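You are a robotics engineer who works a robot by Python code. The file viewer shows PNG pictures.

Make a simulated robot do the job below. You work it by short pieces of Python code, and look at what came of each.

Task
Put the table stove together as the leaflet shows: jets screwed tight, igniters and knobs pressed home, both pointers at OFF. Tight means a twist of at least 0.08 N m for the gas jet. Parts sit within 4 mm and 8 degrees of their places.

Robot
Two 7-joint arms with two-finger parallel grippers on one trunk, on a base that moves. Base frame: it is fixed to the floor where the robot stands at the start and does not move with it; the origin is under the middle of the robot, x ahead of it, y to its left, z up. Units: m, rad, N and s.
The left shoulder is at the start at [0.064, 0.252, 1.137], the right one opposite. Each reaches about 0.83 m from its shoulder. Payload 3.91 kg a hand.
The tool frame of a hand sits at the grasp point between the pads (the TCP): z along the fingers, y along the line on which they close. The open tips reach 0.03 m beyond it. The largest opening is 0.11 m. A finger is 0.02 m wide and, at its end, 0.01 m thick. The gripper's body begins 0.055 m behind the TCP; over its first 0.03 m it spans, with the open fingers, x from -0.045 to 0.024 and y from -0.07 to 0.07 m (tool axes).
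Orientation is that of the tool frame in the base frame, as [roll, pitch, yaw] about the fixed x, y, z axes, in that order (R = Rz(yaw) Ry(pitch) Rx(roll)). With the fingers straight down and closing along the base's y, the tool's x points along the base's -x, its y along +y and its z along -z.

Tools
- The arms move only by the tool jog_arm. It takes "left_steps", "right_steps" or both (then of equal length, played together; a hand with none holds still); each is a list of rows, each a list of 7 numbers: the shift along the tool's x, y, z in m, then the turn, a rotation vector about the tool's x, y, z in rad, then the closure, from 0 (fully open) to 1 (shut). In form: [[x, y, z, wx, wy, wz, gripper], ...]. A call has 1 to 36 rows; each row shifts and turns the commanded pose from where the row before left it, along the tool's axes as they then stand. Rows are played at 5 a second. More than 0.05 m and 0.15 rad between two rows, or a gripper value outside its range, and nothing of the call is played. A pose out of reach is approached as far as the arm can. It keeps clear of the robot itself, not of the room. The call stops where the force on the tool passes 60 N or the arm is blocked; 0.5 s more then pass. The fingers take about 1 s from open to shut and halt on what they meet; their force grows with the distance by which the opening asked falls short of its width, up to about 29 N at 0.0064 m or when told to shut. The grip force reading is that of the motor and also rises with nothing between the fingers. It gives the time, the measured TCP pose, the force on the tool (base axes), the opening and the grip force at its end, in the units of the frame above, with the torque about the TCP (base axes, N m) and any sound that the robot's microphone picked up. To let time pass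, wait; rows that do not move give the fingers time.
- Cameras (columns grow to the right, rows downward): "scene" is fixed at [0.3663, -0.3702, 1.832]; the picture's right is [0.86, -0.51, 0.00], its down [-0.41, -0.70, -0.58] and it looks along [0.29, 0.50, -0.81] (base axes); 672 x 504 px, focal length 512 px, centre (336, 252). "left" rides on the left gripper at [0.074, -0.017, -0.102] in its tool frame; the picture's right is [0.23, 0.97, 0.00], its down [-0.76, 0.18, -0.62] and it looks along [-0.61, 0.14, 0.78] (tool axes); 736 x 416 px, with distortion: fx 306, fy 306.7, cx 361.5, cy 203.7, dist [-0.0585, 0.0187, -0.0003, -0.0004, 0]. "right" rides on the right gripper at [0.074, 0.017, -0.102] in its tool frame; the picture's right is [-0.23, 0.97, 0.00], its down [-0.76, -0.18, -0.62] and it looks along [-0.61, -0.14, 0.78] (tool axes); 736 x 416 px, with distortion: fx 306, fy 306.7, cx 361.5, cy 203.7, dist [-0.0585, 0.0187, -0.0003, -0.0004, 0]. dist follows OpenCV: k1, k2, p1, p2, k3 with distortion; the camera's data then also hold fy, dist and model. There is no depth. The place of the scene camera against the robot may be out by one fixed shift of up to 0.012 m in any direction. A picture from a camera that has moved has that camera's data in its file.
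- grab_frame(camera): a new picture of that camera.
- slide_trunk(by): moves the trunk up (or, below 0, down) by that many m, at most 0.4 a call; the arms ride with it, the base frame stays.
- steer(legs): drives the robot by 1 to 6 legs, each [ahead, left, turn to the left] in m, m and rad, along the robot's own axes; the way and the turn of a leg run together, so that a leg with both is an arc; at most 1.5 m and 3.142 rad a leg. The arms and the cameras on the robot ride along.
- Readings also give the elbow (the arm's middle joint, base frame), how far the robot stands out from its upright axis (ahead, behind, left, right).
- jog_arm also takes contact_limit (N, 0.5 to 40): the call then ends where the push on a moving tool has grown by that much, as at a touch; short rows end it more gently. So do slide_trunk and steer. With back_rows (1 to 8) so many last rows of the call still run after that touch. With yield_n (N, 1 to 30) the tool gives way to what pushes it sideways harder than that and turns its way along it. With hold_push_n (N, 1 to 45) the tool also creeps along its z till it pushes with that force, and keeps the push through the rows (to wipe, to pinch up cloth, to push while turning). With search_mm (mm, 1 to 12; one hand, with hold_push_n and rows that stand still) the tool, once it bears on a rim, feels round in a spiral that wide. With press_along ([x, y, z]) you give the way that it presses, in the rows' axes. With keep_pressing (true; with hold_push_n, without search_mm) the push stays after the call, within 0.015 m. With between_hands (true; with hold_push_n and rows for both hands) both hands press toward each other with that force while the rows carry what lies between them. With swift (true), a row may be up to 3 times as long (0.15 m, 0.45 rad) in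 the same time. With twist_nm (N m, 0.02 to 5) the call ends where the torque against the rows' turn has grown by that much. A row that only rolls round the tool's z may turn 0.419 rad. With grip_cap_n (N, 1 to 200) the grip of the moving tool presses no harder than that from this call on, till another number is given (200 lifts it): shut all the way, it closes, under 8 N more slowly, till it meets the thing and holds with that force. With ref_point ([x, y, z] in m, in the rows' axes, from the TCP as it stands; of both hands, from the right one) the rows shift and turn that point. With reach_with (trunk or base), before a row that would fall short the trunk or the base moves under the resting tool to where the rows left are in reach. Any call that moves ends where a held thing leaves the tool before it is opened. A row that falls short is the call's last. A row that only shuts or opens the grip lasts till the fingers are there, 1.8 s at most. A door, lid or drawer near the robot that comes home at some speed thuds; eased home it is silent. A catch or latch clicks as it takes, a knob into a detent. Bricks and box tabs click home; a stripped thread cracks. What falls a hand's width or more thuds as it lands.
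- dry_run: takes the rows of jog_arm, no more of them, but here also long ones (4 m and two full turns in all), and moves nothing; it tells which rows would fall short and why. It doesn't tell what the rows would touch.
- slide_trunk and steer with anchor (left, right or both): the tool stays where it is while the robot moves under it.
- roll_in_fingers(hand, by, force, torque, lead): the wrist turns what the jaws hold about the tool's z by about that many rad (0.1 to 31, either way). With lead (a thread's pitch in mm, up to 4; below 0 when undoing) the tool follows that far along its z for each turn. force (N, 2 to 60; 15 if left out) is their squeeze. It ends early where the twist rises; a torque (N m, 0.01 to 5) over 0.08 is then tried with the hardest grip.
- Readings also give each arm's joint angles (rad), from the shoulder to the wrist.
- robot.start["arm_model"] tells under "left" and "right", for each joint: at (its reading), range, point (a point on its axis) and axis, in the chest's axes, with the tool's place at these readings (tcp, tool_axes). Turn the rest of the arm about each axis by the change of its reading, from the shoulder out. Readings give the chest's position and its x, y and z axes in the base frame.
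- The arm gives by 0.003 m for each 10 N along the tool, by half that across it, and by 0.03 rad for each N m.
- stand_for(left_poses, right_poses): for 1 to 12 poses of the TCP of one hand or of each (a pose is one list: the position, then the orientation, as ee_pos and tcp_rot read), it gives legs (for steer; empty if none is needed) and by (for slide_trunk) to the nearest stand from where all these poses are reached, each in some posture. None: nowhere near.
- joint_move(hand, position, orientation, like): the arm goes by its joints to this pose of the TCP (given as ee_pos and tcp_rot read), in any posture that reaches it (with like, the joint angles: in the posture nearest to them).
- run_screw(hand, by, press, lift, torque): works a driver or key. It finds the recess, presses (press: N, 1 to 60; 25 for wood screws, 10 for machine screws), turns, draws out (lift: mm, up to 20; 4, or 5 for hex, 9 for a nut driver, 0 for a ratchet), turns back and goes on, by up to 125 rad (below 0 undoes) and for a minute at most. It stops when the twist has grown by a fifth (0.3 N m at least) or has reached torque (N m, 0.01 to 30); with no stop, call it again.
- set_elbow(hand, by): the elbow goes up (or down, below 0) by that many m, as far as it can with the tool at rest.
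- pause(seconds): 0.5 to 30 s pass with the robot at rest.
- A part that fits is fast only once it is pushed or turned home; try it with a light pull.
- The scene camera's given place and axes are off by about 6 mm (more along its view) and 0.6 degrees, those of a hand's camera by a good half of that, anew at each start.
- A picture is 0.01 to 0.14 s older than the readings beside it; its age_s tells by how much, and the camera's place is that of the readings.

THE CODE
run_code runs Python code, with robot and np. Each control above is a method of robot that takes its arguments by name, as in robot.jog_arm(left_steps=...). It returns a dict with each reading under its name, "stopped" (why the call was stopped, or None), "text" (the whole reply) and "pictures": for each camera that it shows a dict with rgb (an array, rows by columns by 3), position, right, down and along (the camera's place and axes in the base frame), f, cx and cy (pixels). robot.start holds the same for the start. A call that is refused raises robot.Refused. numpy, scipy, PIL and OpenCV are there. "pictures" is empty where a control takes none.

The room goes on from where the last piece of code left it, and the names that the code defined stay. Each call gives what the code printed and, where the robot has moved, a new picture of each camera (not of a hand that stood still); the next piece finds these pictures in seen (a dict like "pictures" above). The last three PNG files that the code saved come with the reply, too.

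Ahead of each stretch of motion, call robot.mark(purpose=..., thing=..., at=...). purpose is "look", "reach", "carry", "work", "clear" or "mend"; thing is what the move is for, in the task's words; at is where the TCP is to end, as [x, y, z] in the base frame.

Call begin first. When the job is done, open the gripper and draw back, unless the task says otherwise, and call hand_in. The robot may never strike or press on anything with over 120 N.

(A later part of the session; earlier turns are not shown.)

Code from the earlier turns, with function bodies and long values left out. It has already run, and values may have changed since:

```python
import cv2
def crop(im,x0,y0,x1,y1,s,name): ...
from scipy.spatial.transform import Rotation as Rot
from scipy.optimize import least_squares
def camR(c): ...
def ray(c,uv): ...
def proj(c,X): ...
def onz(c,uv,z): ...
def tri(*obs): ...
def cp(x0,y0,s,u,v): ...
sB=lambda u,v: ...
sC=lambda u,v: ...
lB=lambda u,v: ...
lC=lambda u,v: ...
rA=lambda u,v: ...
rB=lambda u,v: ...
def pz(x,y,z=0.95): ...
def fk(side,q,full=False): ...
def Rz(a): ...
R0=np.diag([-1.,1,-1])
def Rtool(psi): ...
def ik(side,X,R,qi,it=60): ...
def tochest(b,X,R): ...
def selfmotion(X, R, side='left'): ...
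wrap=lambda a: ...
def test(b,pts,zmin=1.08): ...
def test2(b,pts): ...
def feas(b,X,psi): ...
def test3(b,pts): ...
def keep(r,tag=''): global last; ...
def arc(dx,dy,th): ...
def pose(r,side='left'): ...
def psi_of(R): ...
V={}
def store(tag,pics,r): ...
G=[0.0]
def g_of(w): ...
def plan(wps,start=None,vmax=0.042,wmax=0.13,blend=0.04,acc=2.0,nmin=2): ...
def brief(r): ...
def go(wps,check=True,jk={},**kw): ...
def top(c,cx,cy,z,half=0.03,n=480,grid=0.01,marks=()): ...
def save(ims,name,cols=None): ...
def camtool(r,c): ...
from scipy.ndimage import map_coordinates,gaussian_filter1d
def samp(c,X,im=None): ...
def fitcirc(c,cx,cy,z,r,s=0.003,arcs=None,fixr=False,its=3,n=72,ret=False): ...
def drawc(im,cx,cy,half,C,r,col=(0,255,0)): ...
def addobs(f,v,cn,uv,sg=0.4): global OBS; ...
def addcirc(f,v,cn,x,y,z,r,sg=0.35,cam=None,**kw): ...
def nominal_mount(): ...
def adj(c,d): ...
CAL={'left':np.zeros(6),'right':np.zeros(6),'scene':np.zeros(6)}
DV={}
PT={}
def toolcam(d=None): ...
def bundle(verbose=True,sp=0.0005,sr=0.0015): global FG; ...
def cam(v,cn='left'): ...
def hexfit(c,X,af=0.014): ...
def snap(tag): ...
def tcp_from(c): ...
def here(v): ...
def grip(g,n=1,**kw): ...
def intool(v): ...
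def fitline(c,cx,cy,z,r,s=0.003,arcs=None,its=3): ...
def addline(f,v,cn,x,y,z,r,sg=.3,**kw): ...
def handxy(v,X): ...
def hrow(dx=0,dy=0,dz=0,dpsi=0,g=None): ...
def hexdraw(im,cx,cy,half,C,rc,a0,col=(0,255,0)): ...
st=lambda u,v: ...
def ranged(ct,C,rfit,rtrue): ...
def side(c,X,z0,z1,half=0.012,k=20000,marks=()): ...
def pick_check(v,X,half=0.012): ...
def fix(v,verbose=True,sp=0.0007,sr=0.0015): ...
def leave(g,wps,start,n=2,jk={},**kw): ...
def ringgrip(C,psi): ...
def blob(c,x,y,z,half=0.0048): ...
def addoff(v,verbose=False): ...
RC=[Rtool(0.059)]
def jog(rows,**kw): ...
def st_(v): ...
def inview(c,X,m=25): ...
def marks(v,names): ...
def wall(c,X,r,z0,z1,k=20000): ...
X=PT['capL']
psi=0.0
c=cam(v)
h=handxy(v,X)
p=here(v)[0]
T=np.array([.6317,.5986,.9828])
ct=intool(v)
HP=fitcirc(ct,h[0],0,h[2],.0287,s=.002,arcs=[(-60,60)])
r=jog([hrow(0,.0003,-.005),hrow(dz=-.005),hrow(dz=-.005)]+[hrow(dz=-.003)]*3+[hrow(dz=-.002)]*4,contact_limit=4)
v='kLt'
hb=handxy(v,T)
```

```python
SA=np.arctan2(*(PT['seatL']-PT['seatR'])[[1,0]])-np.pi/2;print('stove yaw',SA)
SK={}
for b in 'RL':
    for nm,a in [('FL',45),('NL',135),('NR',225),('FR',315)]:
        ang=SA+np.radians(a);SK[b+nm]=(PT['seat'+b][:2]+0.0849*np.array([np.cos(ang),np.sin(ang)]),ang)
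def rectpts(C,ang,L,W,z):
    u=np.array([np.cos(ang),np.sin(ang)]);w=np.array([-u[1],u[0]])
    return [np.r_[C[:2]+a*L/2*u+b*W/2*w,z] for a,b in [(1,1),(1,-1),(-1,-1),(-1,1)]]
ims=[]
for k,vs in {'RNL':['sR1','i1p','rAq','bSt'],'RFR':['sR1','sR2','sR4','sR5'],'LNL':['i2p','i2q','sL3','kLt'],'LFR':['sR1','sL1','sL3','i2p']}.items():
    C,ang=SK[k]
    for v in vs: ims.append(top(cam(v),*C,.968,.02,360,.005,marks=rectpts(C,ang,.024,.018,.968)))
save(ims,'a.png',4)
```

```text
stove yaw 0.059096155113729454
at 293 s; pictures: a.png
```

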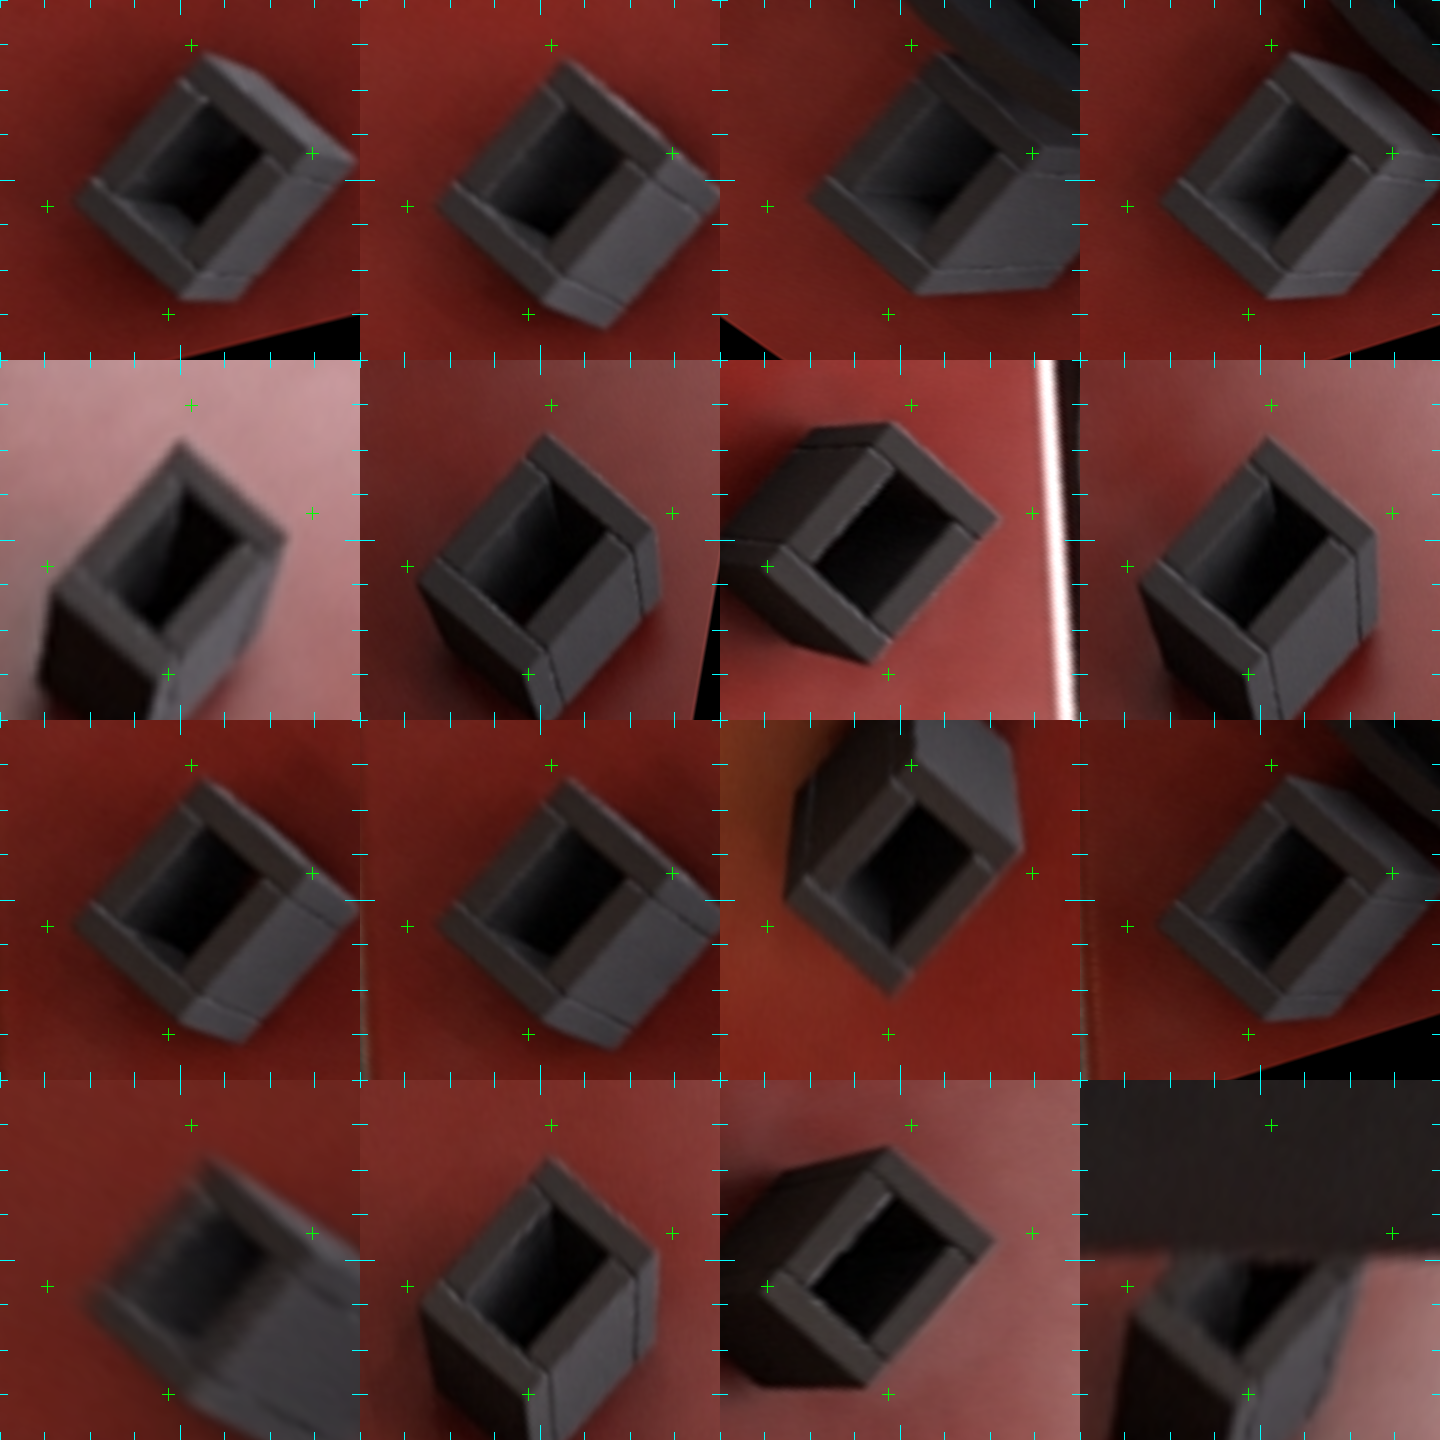

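```python
from scipy.optimize import minimize
def edgescore(c,C,ang,z,dims,img,dd=0.00035):
    u=np.array([np.cos(ang),np.sin(ang),0]);w=np.array([-u[1],u[0],0]);C=np.array([C[0],C[1],z]);s=np.linspace(-.8,.8,9);A=[];N=[]
    for L,W in dims:
        for sg in (1,-1):
            A+=[C+sg*L/2*u+t*W/2*w for t in s];N+=[u]*9
            A+=[C+sg*W/2*w+t*L/2*u for t in s];N+=[w]*9
    A=np.array(A);N=np.array(N)
    a=samp(c,A+N*dd,img);b=samp(c,A-N*dd,img)
    return np.sqrt(np.linalg.norm(a-b,axis=1)+0.05).mean()
def fitrect(c,C,ang,z,dims=((.0212,.016),(.0142,.009)),rng=0.003,free=False):
    img=np.sqrt(c['rgb'].astype(np.float32))
    best=max(((edgescore(c,C+np.array([a,b]),ang,z,dims,img,.0005),a,b) for a in np.arange(-rng,rng+1e-6,.0006) for b in np.arange(-rng,rng+1e-6,.0006)))
    x0=np.array([best[1],best[2]])*1e3
    if free:
        f=lambda x:-edgescore(c,C+x[:2]*1e-3,ang+x[6]*.05,z,np.array(dims)+x[2:6].reshape(2,2)*1e-3,img)
        x0=np.r_[x0,np.zeros(5)];so=minimize(f,x0,method='Nelder-Mead',options=dict(initial_simplex=np.vstack([x0,x0+np.eye(7)*.4]),xatol=.02,fatol=1e-4,maxfev=1500))
        return np.r_[C+so.x[:2]*1e-3,z],-so.fun,(np.array(dims)+so.x[2:6].reshape(2,2)*1e-3).ravel(),so.x[6]*.05
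    f=lambda x:-edgescore(c,C+x*1e-3,ang,z,dims,img)
    so=minimize(f,x0,method='Nelder-Mead',options=dict(initial_simplex=np.vstack([x0,x0+np.eye(2)*.4]),xatol=.02,fatol=1e-4))
    return np.r_[C+so.x*1e-3,z],-so.fun
for k,vs in {'RNL':['sR1','i1p','bSt'],'RFR':['sR1','sR2','sR4','sR5'],'LNL':['i2p','i2q','sL3','kLt'],'LFR':['sL1','sL3']}.items():
    C,ang=SK[k];C=PT['seat'+k[0]][:2]+0.083*np.array([np.cos(ang),np.sin(ang)])
    for v in vs:
        X,s,d,da=fitrect(cam(v),C,ang,.9665,free=True);q=Rz(-ang)[:2,:2]@(X[:2]-PT['seat'+k[0]][:2]);print(k,v,q,round(s,2),d,round(da,3))
```

```text
RNL sR1 [0.0839 0.0001] 1.63 [0.022  0.016  0.0144 0.0083] -0.01
RNL i1p [0.084  0.0003] 1.6 [0.0218 0.0159 0.0145 0.0086] 0.001
RNL bSt [0.0836 0.0002] 1.69 [0.0219 0.0163 0.0146 0.0094] -0.008
RFR sR1 [ 0.0834 -0.0002] 1.84 [0.0222 0.0161 0.0138 0.0079] 0.014
RFR sR2 [ 0.0839 -0.    ] 1.94 [0.0219 0.0159 0.0146 0.0084] 0.007
RFR sR4 [0.0838 0.0004] 2.21 [0.0218 0.0159 0.0146 0.0083] -0.005
RFR sR5 [ 0.0839 -0.0003] 1.99 [0.0219 0.016  0.0146 0.0085] 0.013
LNL i2p [0.0842 0.0001] 1.69 [0.0219 0.0158 0.0144 0.0084] -0.005
LNL i2q [0.0839 0.0003] 1.64 [0.0219 0.0159 0.0146 0.0084] -0.002
LNL sL3 [ 0.0836 -0.0005] 1.74 [0.0216 0.0166 0.0143 0.0084] -0.002
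LNL kLt [0.0841 0.0006] 1.7 [0.0217 0.0159 0.0146 0.0085] 0.003
LFR sL1 [ 0.0841 -0.0004] 1.81 [0.0228 0.0159 0.0146 0.0083] 0.004
LFR sL3 [0.0837 0.0003] 2.15 [0.0221 0.016  0.0142 0.0081] 0.001
at 293 s; pictures: none, as the robot has not moved
```

```python
ZK=0.9665
for k in SK:
    ang=SK[k][1];SK[k]=(PT['seat'+k[0]][:2]+0.0839*np.array([np.cos(ang),np.sin(ang)]),ang);PT[k]=np.r_[SK[k][0],ZK]
b=lambda u,v:(cam('bLh'),cp(440,120,5,u,v));k_=lambda u,v:(cam('kLh'),cp(0,0,5,u,v))
print('s4 tip near',tri(b(1147,1072),k_(862,900)),'far',tri(b(1153,1090),k_(880,966)),'bot',tri(b(1115,1041),k_(886,862)))
print('s3 tip near',tri(b(1120,885),k_(668,142)),'far',tri(b(1126,908),k_(702,262)),'bot',tri(b(1085,847),k_(716,122)))
ZU=0.9615
for nm,o in {'s1 tipN':b(1021,221),'s1 tipF':b(1030,275),'s1 backN':b(443,522),'s1 backF':b(461,568),'s2 tipN':b(1081,615),'s2 tipF':b(1089,652),'s4 tipN':k_(862,900),'s4 tipF':k_(880,966),'s4 backN':k_(222,840),'s4 backF':k_(257,915)}.items(): print(nm,onz(*o,ZU))
def plane(c,X0,ang,u0,u1,z0,z1,k=12000):
    u=np.arange(u0,u1,1/k);z=np.arange(z1,z0,-1/k);t=np.array([np.cos(ang),np.sin(ang),0])
    Xg=np.array([X0[0],X0[1],0])+u[None,:,None]*t+z[:,None,None]*np.array([0,0,1.])
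    uv=proj(c,Xg).astype(np.float32);im=cv2.remap(c['rgb'],uv[...,0],uv[...,1],cv2.INTER_CUBIC)
    for zz in np.arange(np.ceil(z0/.005)*.005,z1,.005):
        y=int((z1-zz)*k);cv2.line(im,(0,y),(10,y),(0,255,255),1);cv2.putText(im,'%.3f'%zz,(12,y+4),0,.4,(0,255,255),1)
    for uu in np.arange(np.ceil(u0/.005)*.005,u1,.005):
        x=int((uu-u0)*k);cv2.line(im,(x,0),(x,10),(0,255,255),1);cv2.putText(im,'%d'%round(uu*1e3),(x-6,24),0,.4,(0,255,255),1)
    return im
X0=onz(*b(443,522),ZU);X1=onz(*b(1021,221),ZU);a=np.arctan2(*(X1-X0)[[1,0]]);print(a-np.pi/2)
save(plane(cam('bLh'),X0,a,-.015,.07,.9,.97),'a.png')
```

```text
s4 tip near (array([ 0.8077, -0.0839,  0.9611]), [0.0001, 0.0001]) far (array([ 0.8151, -0.0831,  0.9611]), [0.0001, 0.0001]) bot (array([ 0.8074, -0.0845,  0.9557]), [0.0004, 0.0004])
s3 tip near (array([ 0.745 , -0.0877,  0.9618]), [0.0003, 0.0003]) far (array([ 0.7525, -0.0869,  0.9615]), [0.0002, 0.0002]) bot (array([ 0.7447, -0.0878,  0.9559]), [0.0004, 0.0004])
s1 tipN [ 0.622  -0.0946  0.9615]
s1 tipF [ 0.629  -0.0942  0.9615]
s1 backN [ 0.6296 -0.1478  0.9615]
s1 backF [ 0.6373 -0.1478  0.9615]
s2 tipN [ 0.6834 -0.0911  0.9615]
s2 tipF [ 0.6909 -0.0905  0.9615]
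s4 tipN [ 0.8072 -0.0836  0.9615]
s4 tipF [ 0.8149 -0.083   0.9615]
s4 backN [ 0.8138 -0.1416  0.9615]
s4 backF [ 0.8224 -0.1418  0.9615]
0.14270737801957156
at 293 s; pictures: a.png
```

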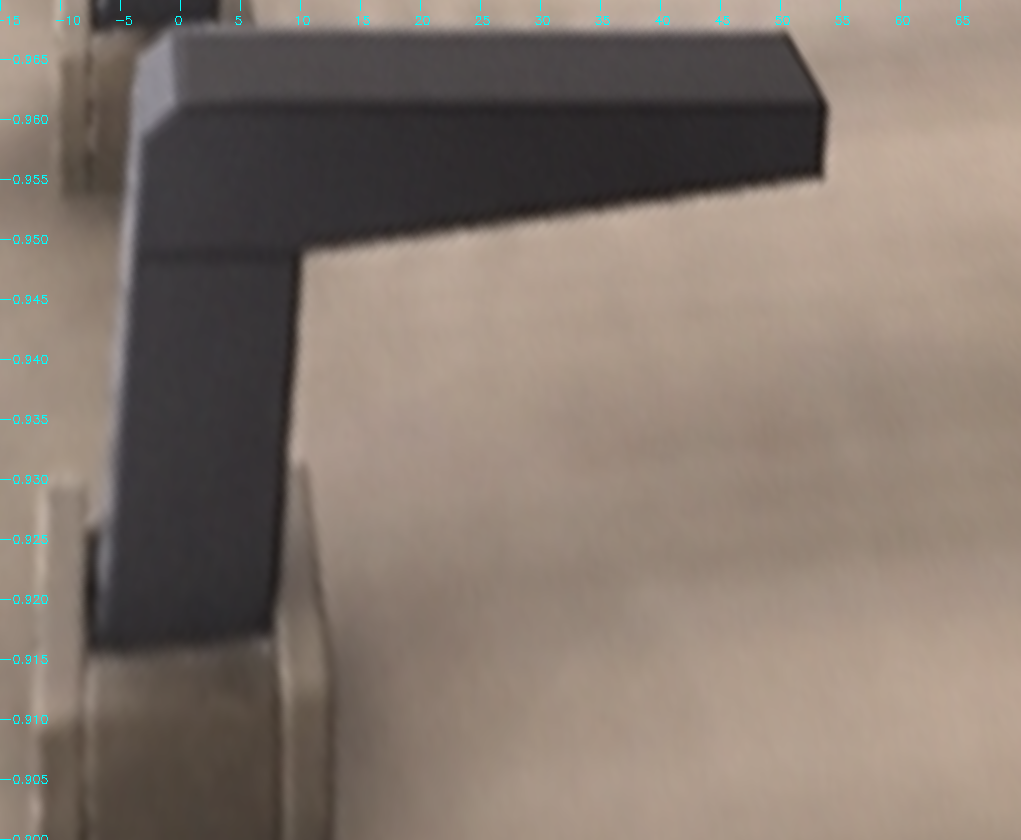

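```python
a=np.pi/2+0.059
X1=onz(*b(1021,221),.9612);X4=np.array([0.8077,-0.0839,0.9611])
save(plane(cam('bLh'),X1,a,-.07,.01,.9,.972),'a.png')
save(plane(cam('kLh'),X4,a,-.07,.01,.9,.972),'b.png')
save(plane(cam('cSh'),X1,a,-.07,.01,.9,.972),'c.png')
```

```text
at 293 s; pictures: a.png, b.png, c.png
```

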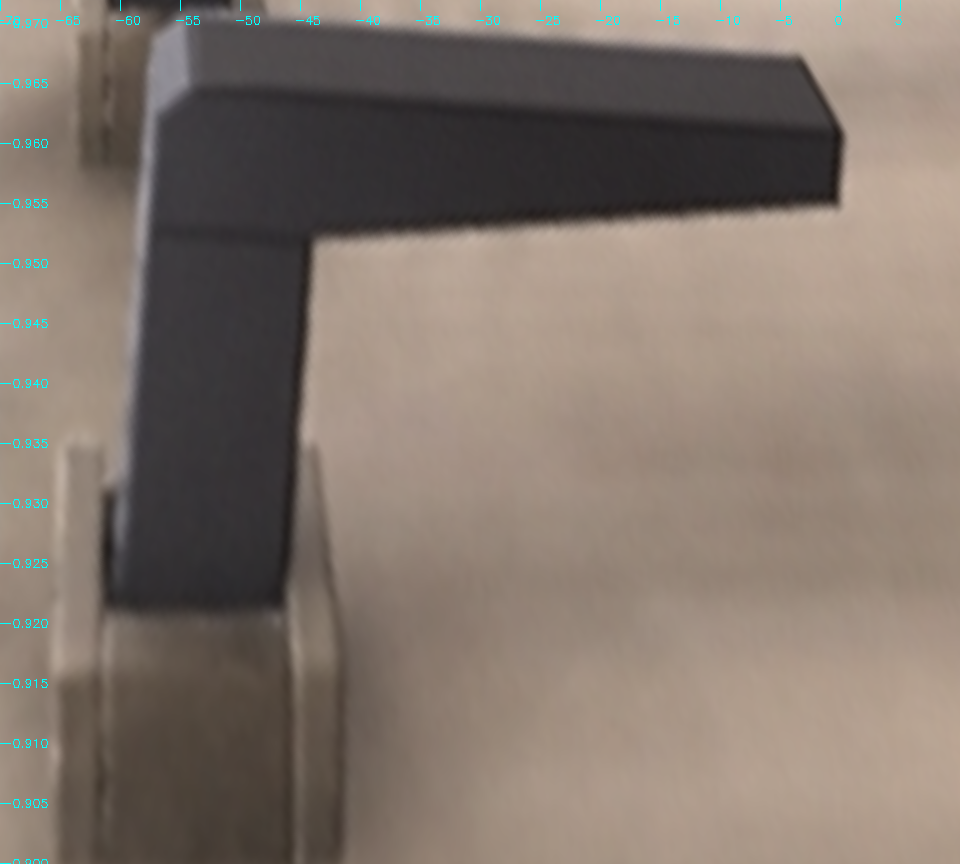

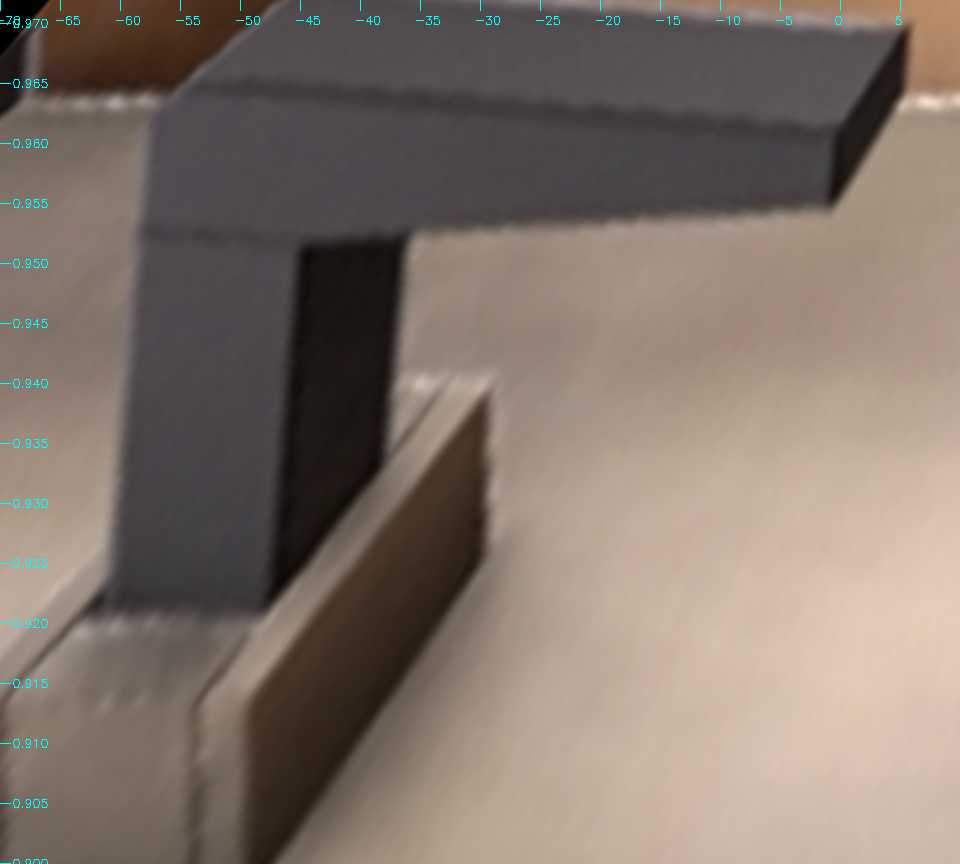

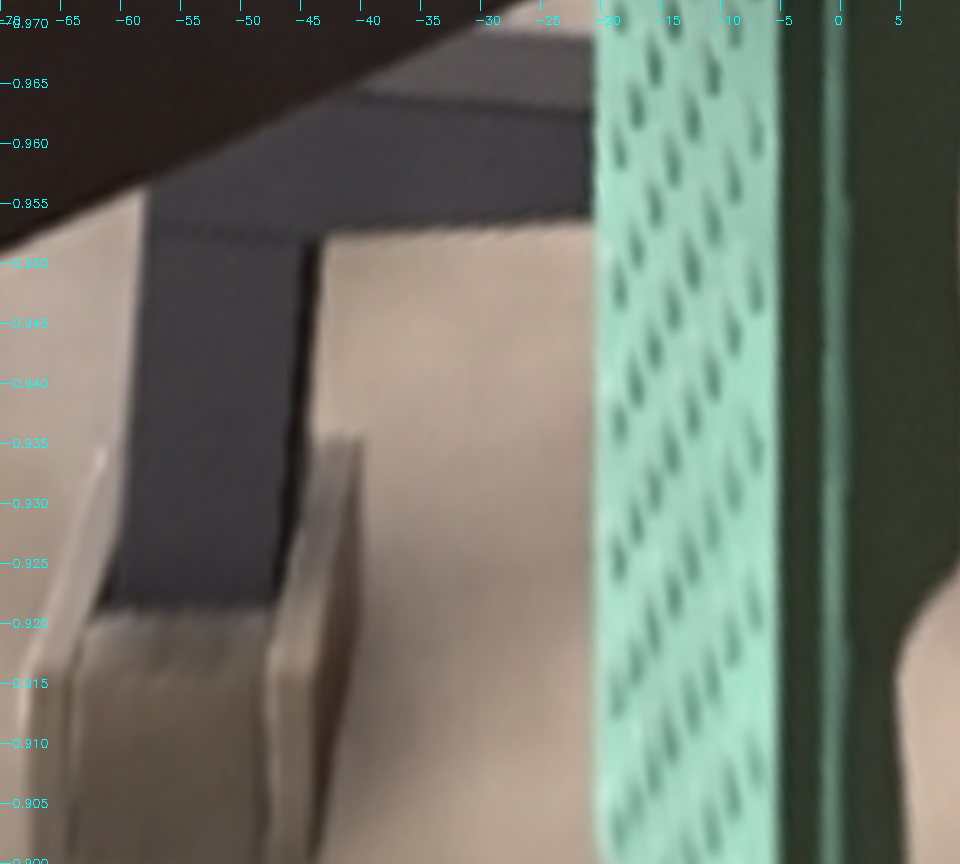

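```python
def sup_pts(d):
    H,Ln,Wd,Th=d
    prof={'b0':(-Wd/2,0),'b1':(Wd/2,0),'j1':(Wd/2,H-.012),'j0':(-Wd/2,H-.012),'tb':(Ln,H-.006),'tt':(Ln,H),'kt':(-Wd/2+.003,H),'kc':(-Wd/2,H-.003)}
    return {k+s:np.array([u,sg*Th/2,w]) for k,(u,w) in prof.items() for s,sg in (('+',1),('-',-1))}
def sup_world(org,ang,lean,d):
    R=Rz(ang)@Rot.from_euler('y',lean).as_matrix()
    return {k:org+R@p for k,p in sup_pts(d).items()}
AS=np.pi/2+SA
# '+' is the side toward -x (near)
cl={1:[('tt+',b(1021,221)),('tt-',b(1030,275)),('tb+',b(971,186)),('kt+',b(443,522)),('kt-',b(461,568)),('kc+',b(400,515)),('j1+',b(485,393)),('j0+',b(367,458))],
    2:[('tt+',b(1081,615)),('tt-',b(1089,652)),('tb+',b(1041,581)),('j1+',b(630,715)),('j0+',b(526,770))],
    3:[('tt+',b(1120,885)),('tt-',b(1126,908)),('tb+',b(1085,847)),('tt+',k_(668,142)),('tt-',k_(702,262)),('tb+',k_(716,122)),('tb-',k_(743,240))],
    4:[('tt+',b(1147,1072)),('tt-',b(1153,1090)),('tb+',b(1115,1041)),('tt+',k_(862,900)),('tt-',k_(880,966)),('tb+',k_(886,862)),('tb-',k_(903,925)),('kt+',k_(222,840)),('kt-',k_(257,915)),('j1+',k_(438,778)),('j0+',k_(285,770))]}
ex=np.array([np.cos(SA),np.sin(SA),0]);ey=np.array([-np.sin(SA),np.cos(SA),0])
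def res(x):
    e=[]
    for i,l in cl.items():
        W=sup_world(np.array([x[0],x[1],.9084])+ex*(i-1)*x[2],AS,x[3],x[4:8])
        e+=[proj(c,W[k])-uv for k,(c,uv) in l]
    return np.ravel(e)
so=least_squares(res,[.629,-.149,.062,.07,.056,.0505,.013,.007],x_scale=1e-3);print(so.x,np.abs(so.fun).mean(),np.abs(so.fun).max())
SD=so.x[4:8];LEAN=so.x[3]
SO={i+1+4*j:np.array([so.x[0],so.x[1],.9084])+ex*i*so.x[2]-ey*0.078*j for i in range(4) for j in range(2)}
EDG=[('b0','b1'),('b1','j1'),('j1','tb'),('tb','tt'),('tt','kt'),('kt','kc'),('kc','b0')]
def wire(c,W,im,x0,y0,s,col=(0,255,0)):
    f=lambda X:tuple(int(round(t)) for t in (proj(c,X)-[x0,y0]+.5)*s-.5)
    for sd in '+-':
        for a,b_ in EDG: cv2.line(im,f(W[a+sd]),f(W[b_+sd]),col,1)
    for a in ['b0','b1','tt','tb','kt']: cv2.line(im,f(W[a+'+']),f(W[a+'-']),col,1)
def zoom(c,x0,y0,x1,y1,s): return cv2.resize(np.ascontiguousarray(c['rgb'][y0:y1,x0:x1]),None,fx=s,fy=s,interpolation=cv2.INTER_CUBIC)
c=cam('st1');im=zoom(c,295,105,465,260,7)
for i in SO: wire(c,sup_world(SO[i],AS,LEAN,SD),im,295,105,7)
save(im,'a.png');print(SO)
```

```text
[ 0.6283 -0.1484  0.062   0.0751  0.0571  0.0499  0.0136  0.0075] 0.46409082394387013 1.6057165070915005
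{1: array([ 0.6283, -0.1484,  0.9084]), 5: array([ 0.6329, -0.2262,  0.9084]), 2: array([ 0.6902, -0.1447,  0.9084]), 6: array([ 0.6948, -0.2226,  0.9084]), 3: array([ 0.752 , -0.1411,  0.9084]), 7: array([ 0.7566, -0.2189,  0.9084]), 4: array([ 0.8139, -0.1374,  0.9084]), 8: array([ 0.8185, -0.2153,  0.9084])}
at 293 s; pictures: a.png
```

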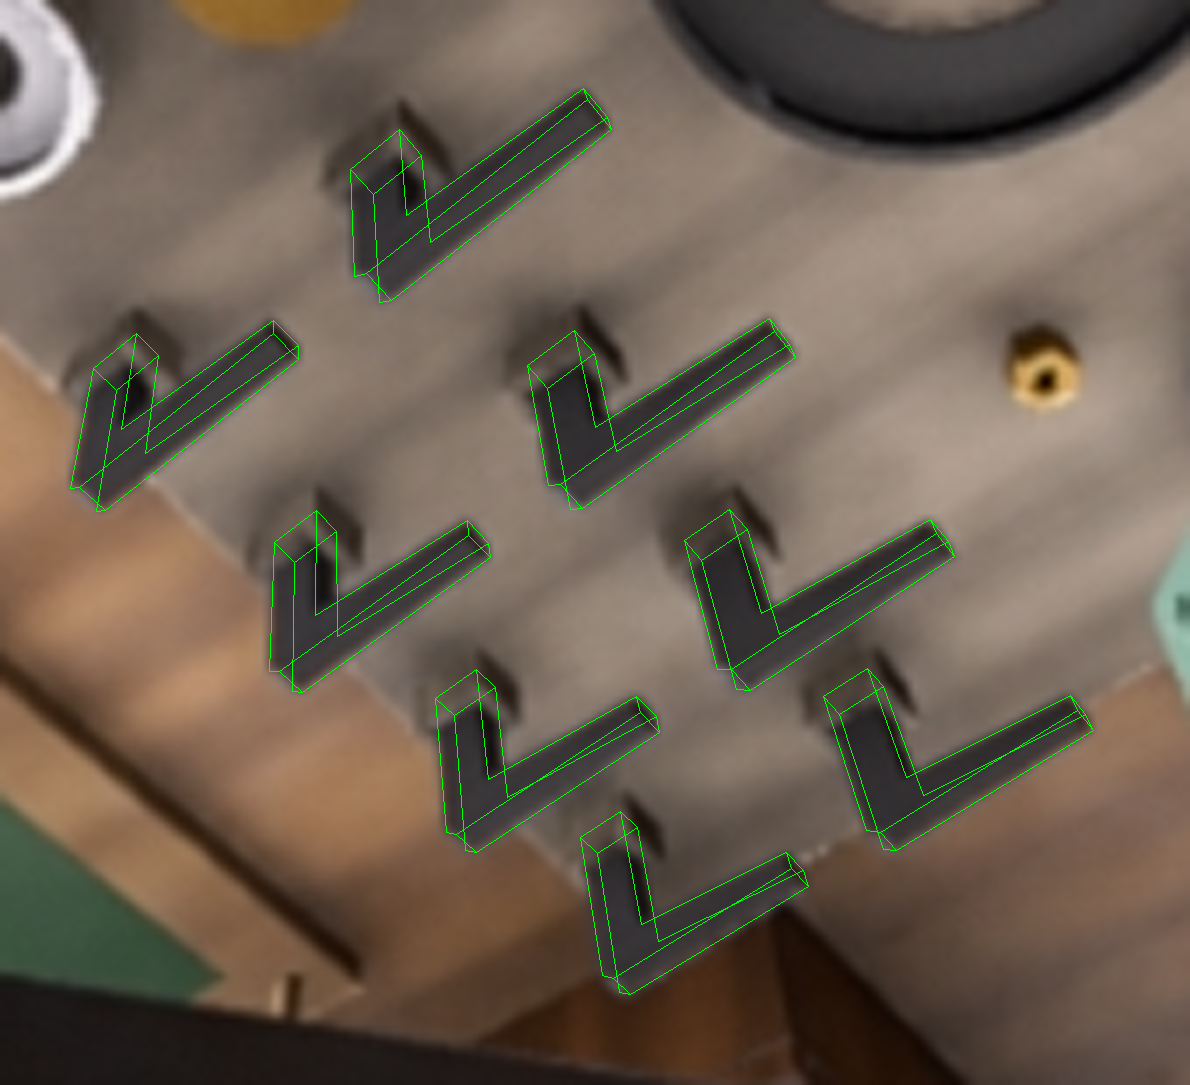

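```python
def Ry(a): return Rot.from_euler('y',a).as_matrix()
def Rtp(psi,pit): return Rz(psi)@Ry(pit)@R0
PIT=[0.0];PSI=[0.06]
def plan(wps,start=None,vmax=0.042,wmax=0.14,blend=0.04,acc=2.0,nmin=2):
    p0,Rs=start if start is not None else (pose(last)[0],RC[0])
    ps0=PSI[0]+wrap(psi_of(Rs)-PSI[0])
    K=[np.r_[p0,ps0,G[0],PIT[0]]]
    for w in wps:
        p,ps,g=w[:3];pit=w[3] if len(w)>3 else None
        K.append(np.r_[p,K[-1][3] if ps is None else ps,K[-1][4] if g is None else g,K[-1][5] if pit is None else pit])
    K=np.array(K);pts=[K[0]]
    for i in range(1,len(K)-1):
        a,b,c=K[i-1],K[i],K[i+1]
        fa=min(0.5,blend/max(np.linalg.norm((a-b)[:3]),abs(a[3]-b[3])*.25,1e-6));fc=min(0.5,blend/max(np.linalg.norm((c-b)[:3]),abs(c[3]-b[3])*.25,1e-6))
        A=b+(a-b)*fa;C=b+(c-b)*fc
        for t in np.linspace(0,1,12): pts.append((1-t)**2*A+2*t*(1-t)*b+t*t*C)
    pts.append(K[-1]);pts=np.array(pts)
    d=np.diff(pts,axis=0);s=np.r_[0,np.cumsum(np.maximum(np.maximum(np.linalg.norm(d[:,:3],axis=1)/vmax,np.hypot(d[:,3],d[:,5])/wmax),1e-6))]
    n=max(nmin,int(np.ceil(s[-1])))
    while True:
        k=np.arange(n);v=np.minimum(1,np.minimum((k+0.7)/acc,(n-k-0.45)/(acc+0.7)))
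        if v.sum()>=s[-1]:break
        n+=1
    ss=np.cumsum(v)/v.sum()*s[-1]
    Q=np.stack([np.interp(ss,s,pts[:,j]) for j in range(6)],1)
    tilt=Rot.from_matrix(Rs@Rtp(ps0,PIT[0]).T).as_rotvec()
    rows=[];pp,Rp=p0,Rs
    for i,q in enumerate(Q):
        Rn=Rot.from_rotvec(tilt*max(0,1-(i+1)/max(1,0.7*n))).as_matrix()@Rtp(q[3],q[5])
        rows.append([*map(float,Rp.T@(q[:3]-pp)),*map(float,Rot.from_matrix(Rp.T@Rn).as_rotvec()),float(np.clip(q[4],0,1))]);pp,Rp=q[:3],Rn
    plan.end=K[-1]
    return rows
def go(wps,check=True,jk={},**kw):
    rows=plan(wps,**kw);end=plan.end.copy()
    assert len(rows)<=36,len(rows)
    if check:
        d=robot.dry_run(left_steps=rows)
        if 'every row is in reach' not in d['text']:
            print('DRY:',d['text']);raise RuntimeError('dry run')
    r=jog(rows,**jk)
    if not r['stopped']: PSI[0],PIT[0]=end[3],end[5]
    return r
def longrows(poses):
    p,R=pose(last)[0],RC[0];ps=PSI[0];rows=[];idx=[]
    for X,psi,pit in poses:
        n=max(1,int(np.ceil(abs(psi-ps)/1.2)));p0=p.copy();ps0=ps
        for i in range(1,n+1):
            q=p0+(np.array(X)-p0)*i/n;Rn=Rtp(ps0+(psi-ps0)*i/n,pit)
            rows.append([*map(float,R.T@(q-p)),*map(float,Rot.from_matrix(R.T@Rn).as_rotvec()),G[0]]);p,R=q,Rn
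        ps=psi;idx.append(len(rows))
    return rows,idx
PK=SA-np.pi/2;GD=0.053
def sgrip(i,up=0.0): return SO[i]+Rz(AS)@Ry(LEAN)@np.array([0,0,GD+up])
SPSI={'FL':SA+np.pi/4,'FR':SA-np.pi/4,'NL':SA+3*np.pi/4,'NR':SA-3*np.pi/4}
p=pose(last)[0]
for i,k in [(1,'RNR'),(5,'LNR'),(2,'RNL'),(6,'LNL'),(3,'RFR'),(3,'RFL'),(3,'LFR'),(3,'LFL')]:
    ps=[((p[0],p[1],1.07),.06,0),((*sgrip(i)[:2],1.05),PK,-LEAN),(sgrip(i),PK,-LEAN),((*sgrip(i)[:2],1.07),PK,0),((*SK[k][0],1.075),SPSI[k[1:]],0),((*SK[k][0],1.002),SPSI[k[1:]],0)]
    rows,idx=longrows(ps);print(i,k,idx,robot.dry_run(left_steps=rows)['text'])
```

```text
1 RNR [1, 3, 4, 5, 6, 7] every row is in reach
5 LNR [1, 3, 4, 5, 6, 7] left hand would fall short: row 5 (row 5: joint 2 at its end (1 is at the shoulder); short by 0.061 m and 0.035 rad; another posture of the arm reaches the last pose; with reach_with the robot looks for a place from which the rows are in reach)
2 RNL [1, 3, 4, 5, 9, 10] every row is in reach
6 LNL [1, 3, 4, 5, 9, 10] left hand would fall short: row 3, 4, 5, 6 (row 3: joint 2 at its end (1 is at the shoulder); short by 0.015 m and 0.035 rad; another posture of the arm reaches the last pose; with reach_with the robot looks for a place from which the rows are in reach)
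3 RFR [1, 3, 4, 5, 6, 7] every row is in reach
3 RFL [1, 3, 4, 5, 7, 8] every row is in reach
3 LFR [1, 3, 4, 5, 6, 7] every row is in reach
3 LFL [1, 3, 4, 5, 7, 8] every row is in reach
at 293 s; pictures: scene
```

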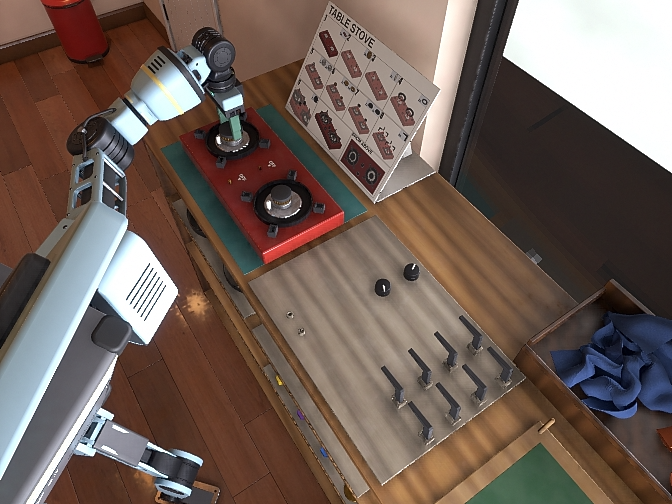

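```python
robot.mark(purpose='clear',thing='large cap',at=[0.631,0.599,1.06])
r=grip(g_of(.069));v='kLo';snap(v);addoff(v);fix(v);p=here(v)[0]
gS=g_of(.024);i=1;X=sgrip(i,.042)
robot.mark(purpose='reach',thing='pan support',at=[float(t) for t in X])
r=go([((p[0],p[1],1.06),None,None),((0.63,0.2,1.065),-0.7,gS,0),(sgrip(i,.085),PK,None,-LEAN),(X,PK,None,-LEAN)],start=(p,RC[0]))
v='s1h';snap(v);c=cam(v)
im=zoom(c,200,0,560,240,4)
for j in SO:
    if inview(c,SO[j]+[0,0,.03],5): wire(c,sup_world(SO[j],AS,LEAN,SD),im,200,0,4)
save(im,'a.png');save(top(cam('kLo'),*PT['seatL'][:2],.9905,.045,600),'b.png')
```

```text
t 293.4 p [0.6306 0.599  1.014 ] psi 0.062 tilt [ 0.002 -0.004] F [-0.2, 0.7, -0.4] T [0.01, 0.0, -0.03] w 0.0696 gf 0.1 stop: None
    ["left joints allow a turn about the tool's z of: [2.793, -3.142]", 'stops so far: 2']
fix kLo 1 [-0.0001  0.0006  0.     -0.0005 -0.0001 -0.0004] cost 0.5 tcp [0.6319 0.5988 1.0138]
t 298.1 p [ 0.6285 -0.1426  1.0013] psi -1.510 tilt [-0.072  0.   ] F [-0.1, 0.5, 0.3] T [-0.02, 0.03, 0.0] w 0.0241 gf 0.0 stop: None
    ["left joints allow a turn about the tool's z of: [2.967, -2.967]", 'stops so far: 2']
at 298 s; pictures: scene, left, a.png, b.png
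```

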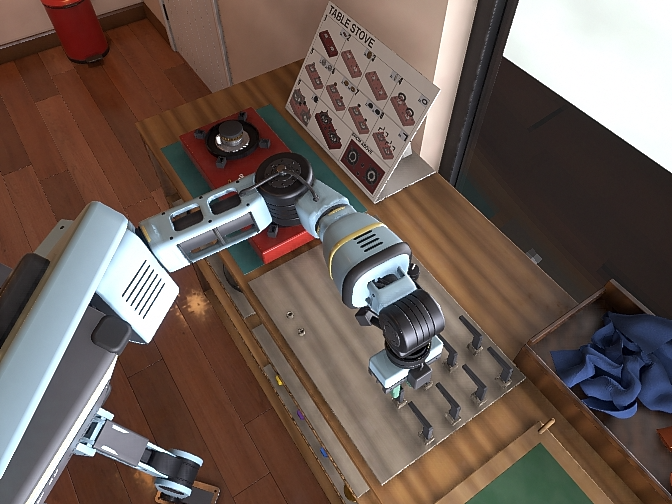

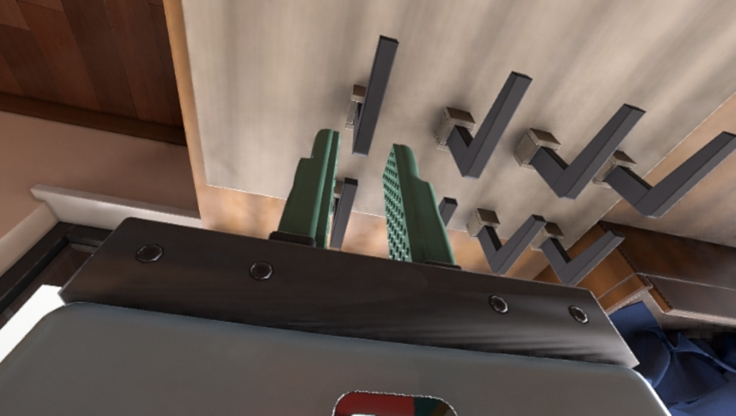

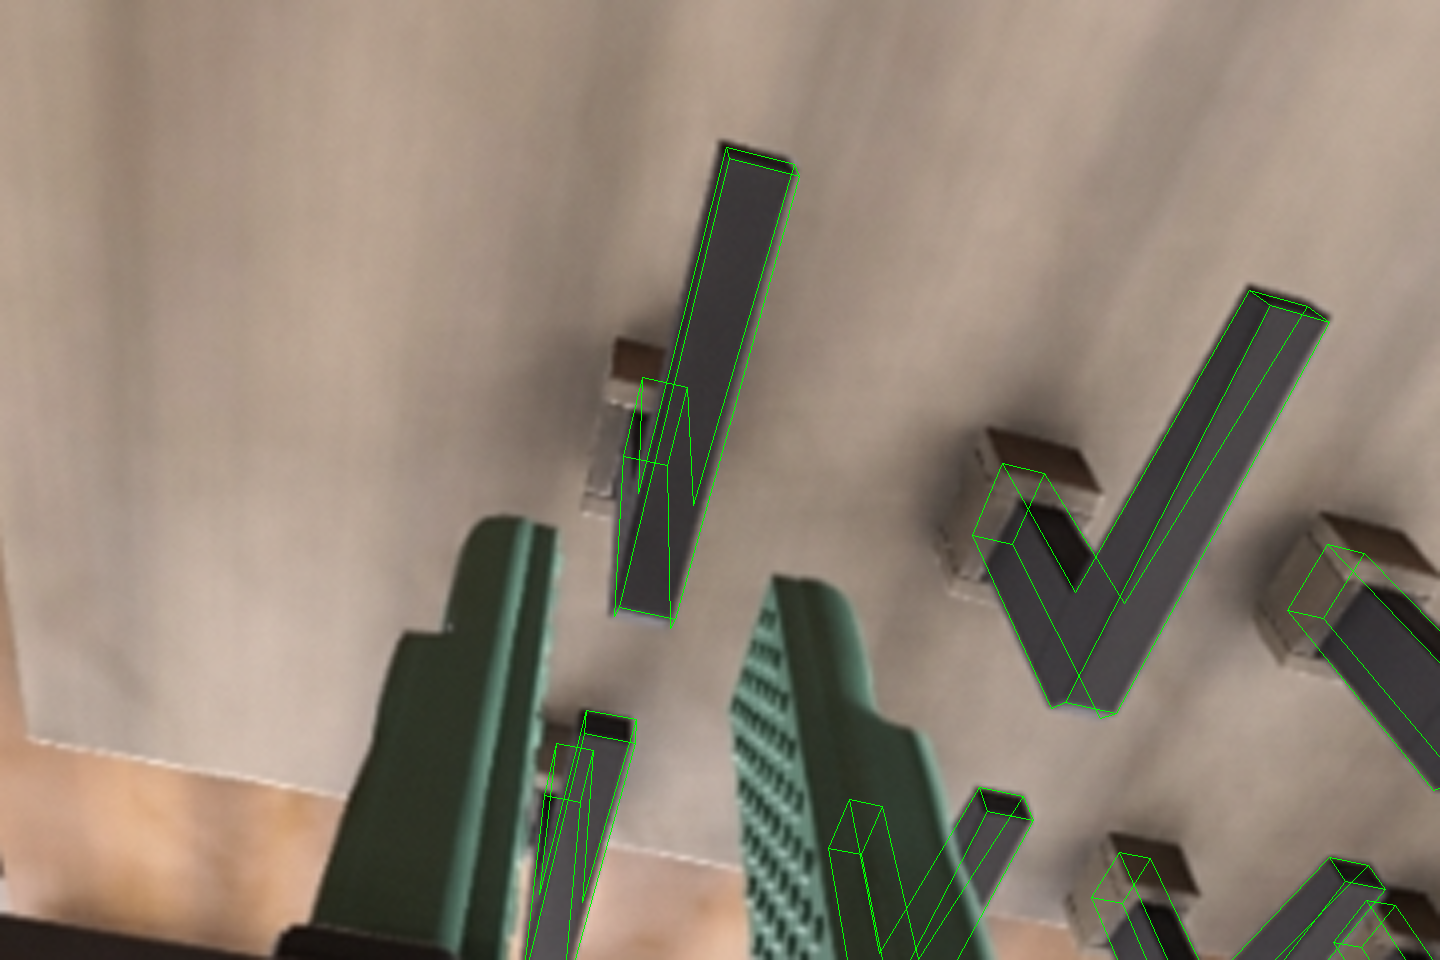

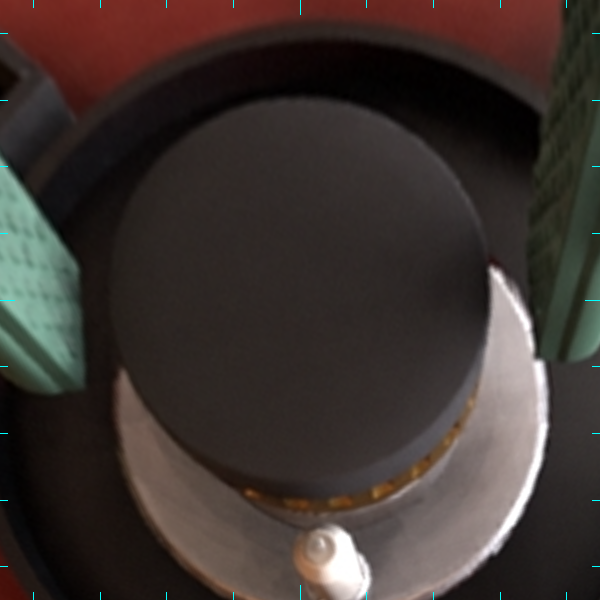

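```python
def handmask(w,S_=4):
    m=np.zeros((416*S_,736*S_),np.uint8);tc=toolcam()
    for sg in (1,-1):
        for z0,z1,t in [(.0305,.01,.0115),(.013,-.05,.021)]:
            B=np.array([[x,sg*(w/2+y),z] for x in(-.0105,.0105) for y in(-.0005,t) for z in(z0,z1)])
            cv2.fillConvexPoly(m,cv2.convexHull(((proj(tc,B)+.5)*S_).astype(np.int32)),1)
    cv2.fillPoly(m,[(np.array([[0,355],[55,292],[126,213],[588,284],[640,362],[736,416],[0,416]])*S_).astype(np.int32)],1)
    return cv2.dilate(m,np.ones((2*S_+1,)*2,np.uint8))
def supmask(c,Ws,S_=4):
    m=np.zeros((416*S_,736*S_),np.uint8)
    for W in Ws:
        for part in (['b0','b1','j1','j0'],['j0','j1','tb','tt','kt','kc']):
            B=np.array([W[k+s] for k in part for s in '+-'])
            if ((B-c['position'])@c['along']).min()<0.03: continue
            cv2.fillConvexPoly(m,cv2.convexHull(np.round((proj(c,B)+.5)*S_-.5).astype(np.int32)),1)
    return m
def look(m,uv,S_=4):
    u=np.round((uv+.5)*S_-.5).astype(int);ok=(u[...,0]>8)&(u[...,0]<m.shape[1]-8)&(u[...,1]>8)&(u[...,1]<m.shape[0]-8)
    return np.where(ok,m[np.clip(u[...,1],0,m.shape[0]-1),np.clip(u[...,0],0,m.shape[1]-1)],2)
def silh(c,Ws,w,zmin,rng=3.0,sign=True):
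    """outline points (index of support, key pair, t), their found pixels and normals"""
    m=supmask(c,Ws);hm=handmask(w);g=np.sqrt(c['rgb'].astype(np.float32));out=[]
    for wi,W in enumerate(Ws):
        E=[(a+s,b_+s) for a,b_ in EDG for s in '+-']+[(a+'+',a+'-') for a in ['b0','b1','tt','tb','kt','kc']]
        for a,b_ in E:
            L=np.linalg.norm(W[a]-W[b_]);n=int(np.clip(L/.005,4,8))
            for t in np.linspace(.15,.85,n):
                X=W[a]+(W[b_]-W[a])*t
                if X[2]<zmin or (X-c['position'])@c['along']<.04: continue
                uv=proj(c,X);d=proj(c,X+(W[b_]-W[a])*.02)-uv
                if np.linalg.norm(d)<.06: continue
                nn=np.array([d[1],-d[0]])/np.linalg.norm(d)
                i1,i2=look(m,uv+nn*.9),look(m,uv-nn*.9)
                if i1==1 and i2==0: nn=-nn
                elif not(i1==0 and i2==1): continue
                if look(m,uv+nn*(rng+1))!=0 or look(hm,uv+nn*rng)!=0 or look(hm,uv-nn*rng)!=0: continue
                s=np.arange(-rng-1,rng+1.01,.2);q=(uv+s[:,None]*nn).astype(np.float32)
                I=cv2.remap(g,q[:,None,0],q[:,None,1],cv2.INTER_CUBIC)[:,0]
                D=gaussian_filter1d(I,2.5,axis=0,order=1);dI=(D.sum(1) if sign else np.linalg.norm(D,axis=1)*1.7)[5:-5];k=np.argmax(dI)
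                if 0<k<len(dI)-1 and dI[k]>0.35: out.append((wi,a,b_,t,uv+s[5+k]*nn,nn))
    return out
LEFT=[1,2,3,4,5,6,7,8]
def fixsup(v,ids=None,verbose=True):
    ids=ids or LEFT;Ws=[sup_world(SO[j],AS,LEAN,SD) for j in ids];d=np.zeros(6)
    for rng in (7,3.5,2):
        DV[(v,'left')]=d;o=silh(cam(v),Ws,V[v]['w'],0.9265,rng)
        X=np.array([Ws[wi][a]+(Ws[wi][b_]-Ws[wi][a])*t for wi,a,b_,t,_,_ in o]);U=np.array([x[4] for x in o]);N=np.array([x[5] for x in o])
        def res(x):
            c=adj(V[v]['left'],CAL['left']+x[:6]);return np.r_[(((proj(c,X)-U)*N).sum(1)+x[6])/0.8,x[:6]/np.r_[[.0008]*3,[.002]*3],x[6]/.5]
        so=least_squares(res,np.r_[d,0],loss='soft_l1',f_scale=1.0,x_scale=np.r_[[1e-3]*6,1]);d=so.x[:6]
    DV[(v,'left')]=d
    if verbose: print('fixsup',v,len(o),so.x,'rms %.2f'%(np.sqrt(np.mean(so.fun[:-7]**2))*.8),'tcp',here(v)[0])
def sup_in_hand(v,i):
    p,R=here(v);Rh=R0@R.T;Rs=Rh@Rz(AS)@Ry(LEAN)
    return Rh@(SO[i]-p),'up',Rs[:,2],'arm',Rs[:,0]
fixsup('s1h');print(sup_in_hand('s1h',1))
c=cam('s1h');im=zoom(c,300,10,736,290,3)
for j in SO: wire(c,sup_world(SO[j],AS,LEAN,SD),im,300,10,3)
save(im,'a.png')
```

```text
fixsup s1h 216 [ 0.0005  0.0002  0.0011 -0.      0.0005  0.0007 -0.1671] rms 0.45 tcp [ 0.6286 -0.1427  1.0012]
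(array([-0.0012, -0.0003, -0.0929]), 'up', array([-0.0019, -0.0033,  1.    ]), 'arm', array([-1.    ,  0.0029, -0.0019]))
at 298 s; pictures: a.png
```

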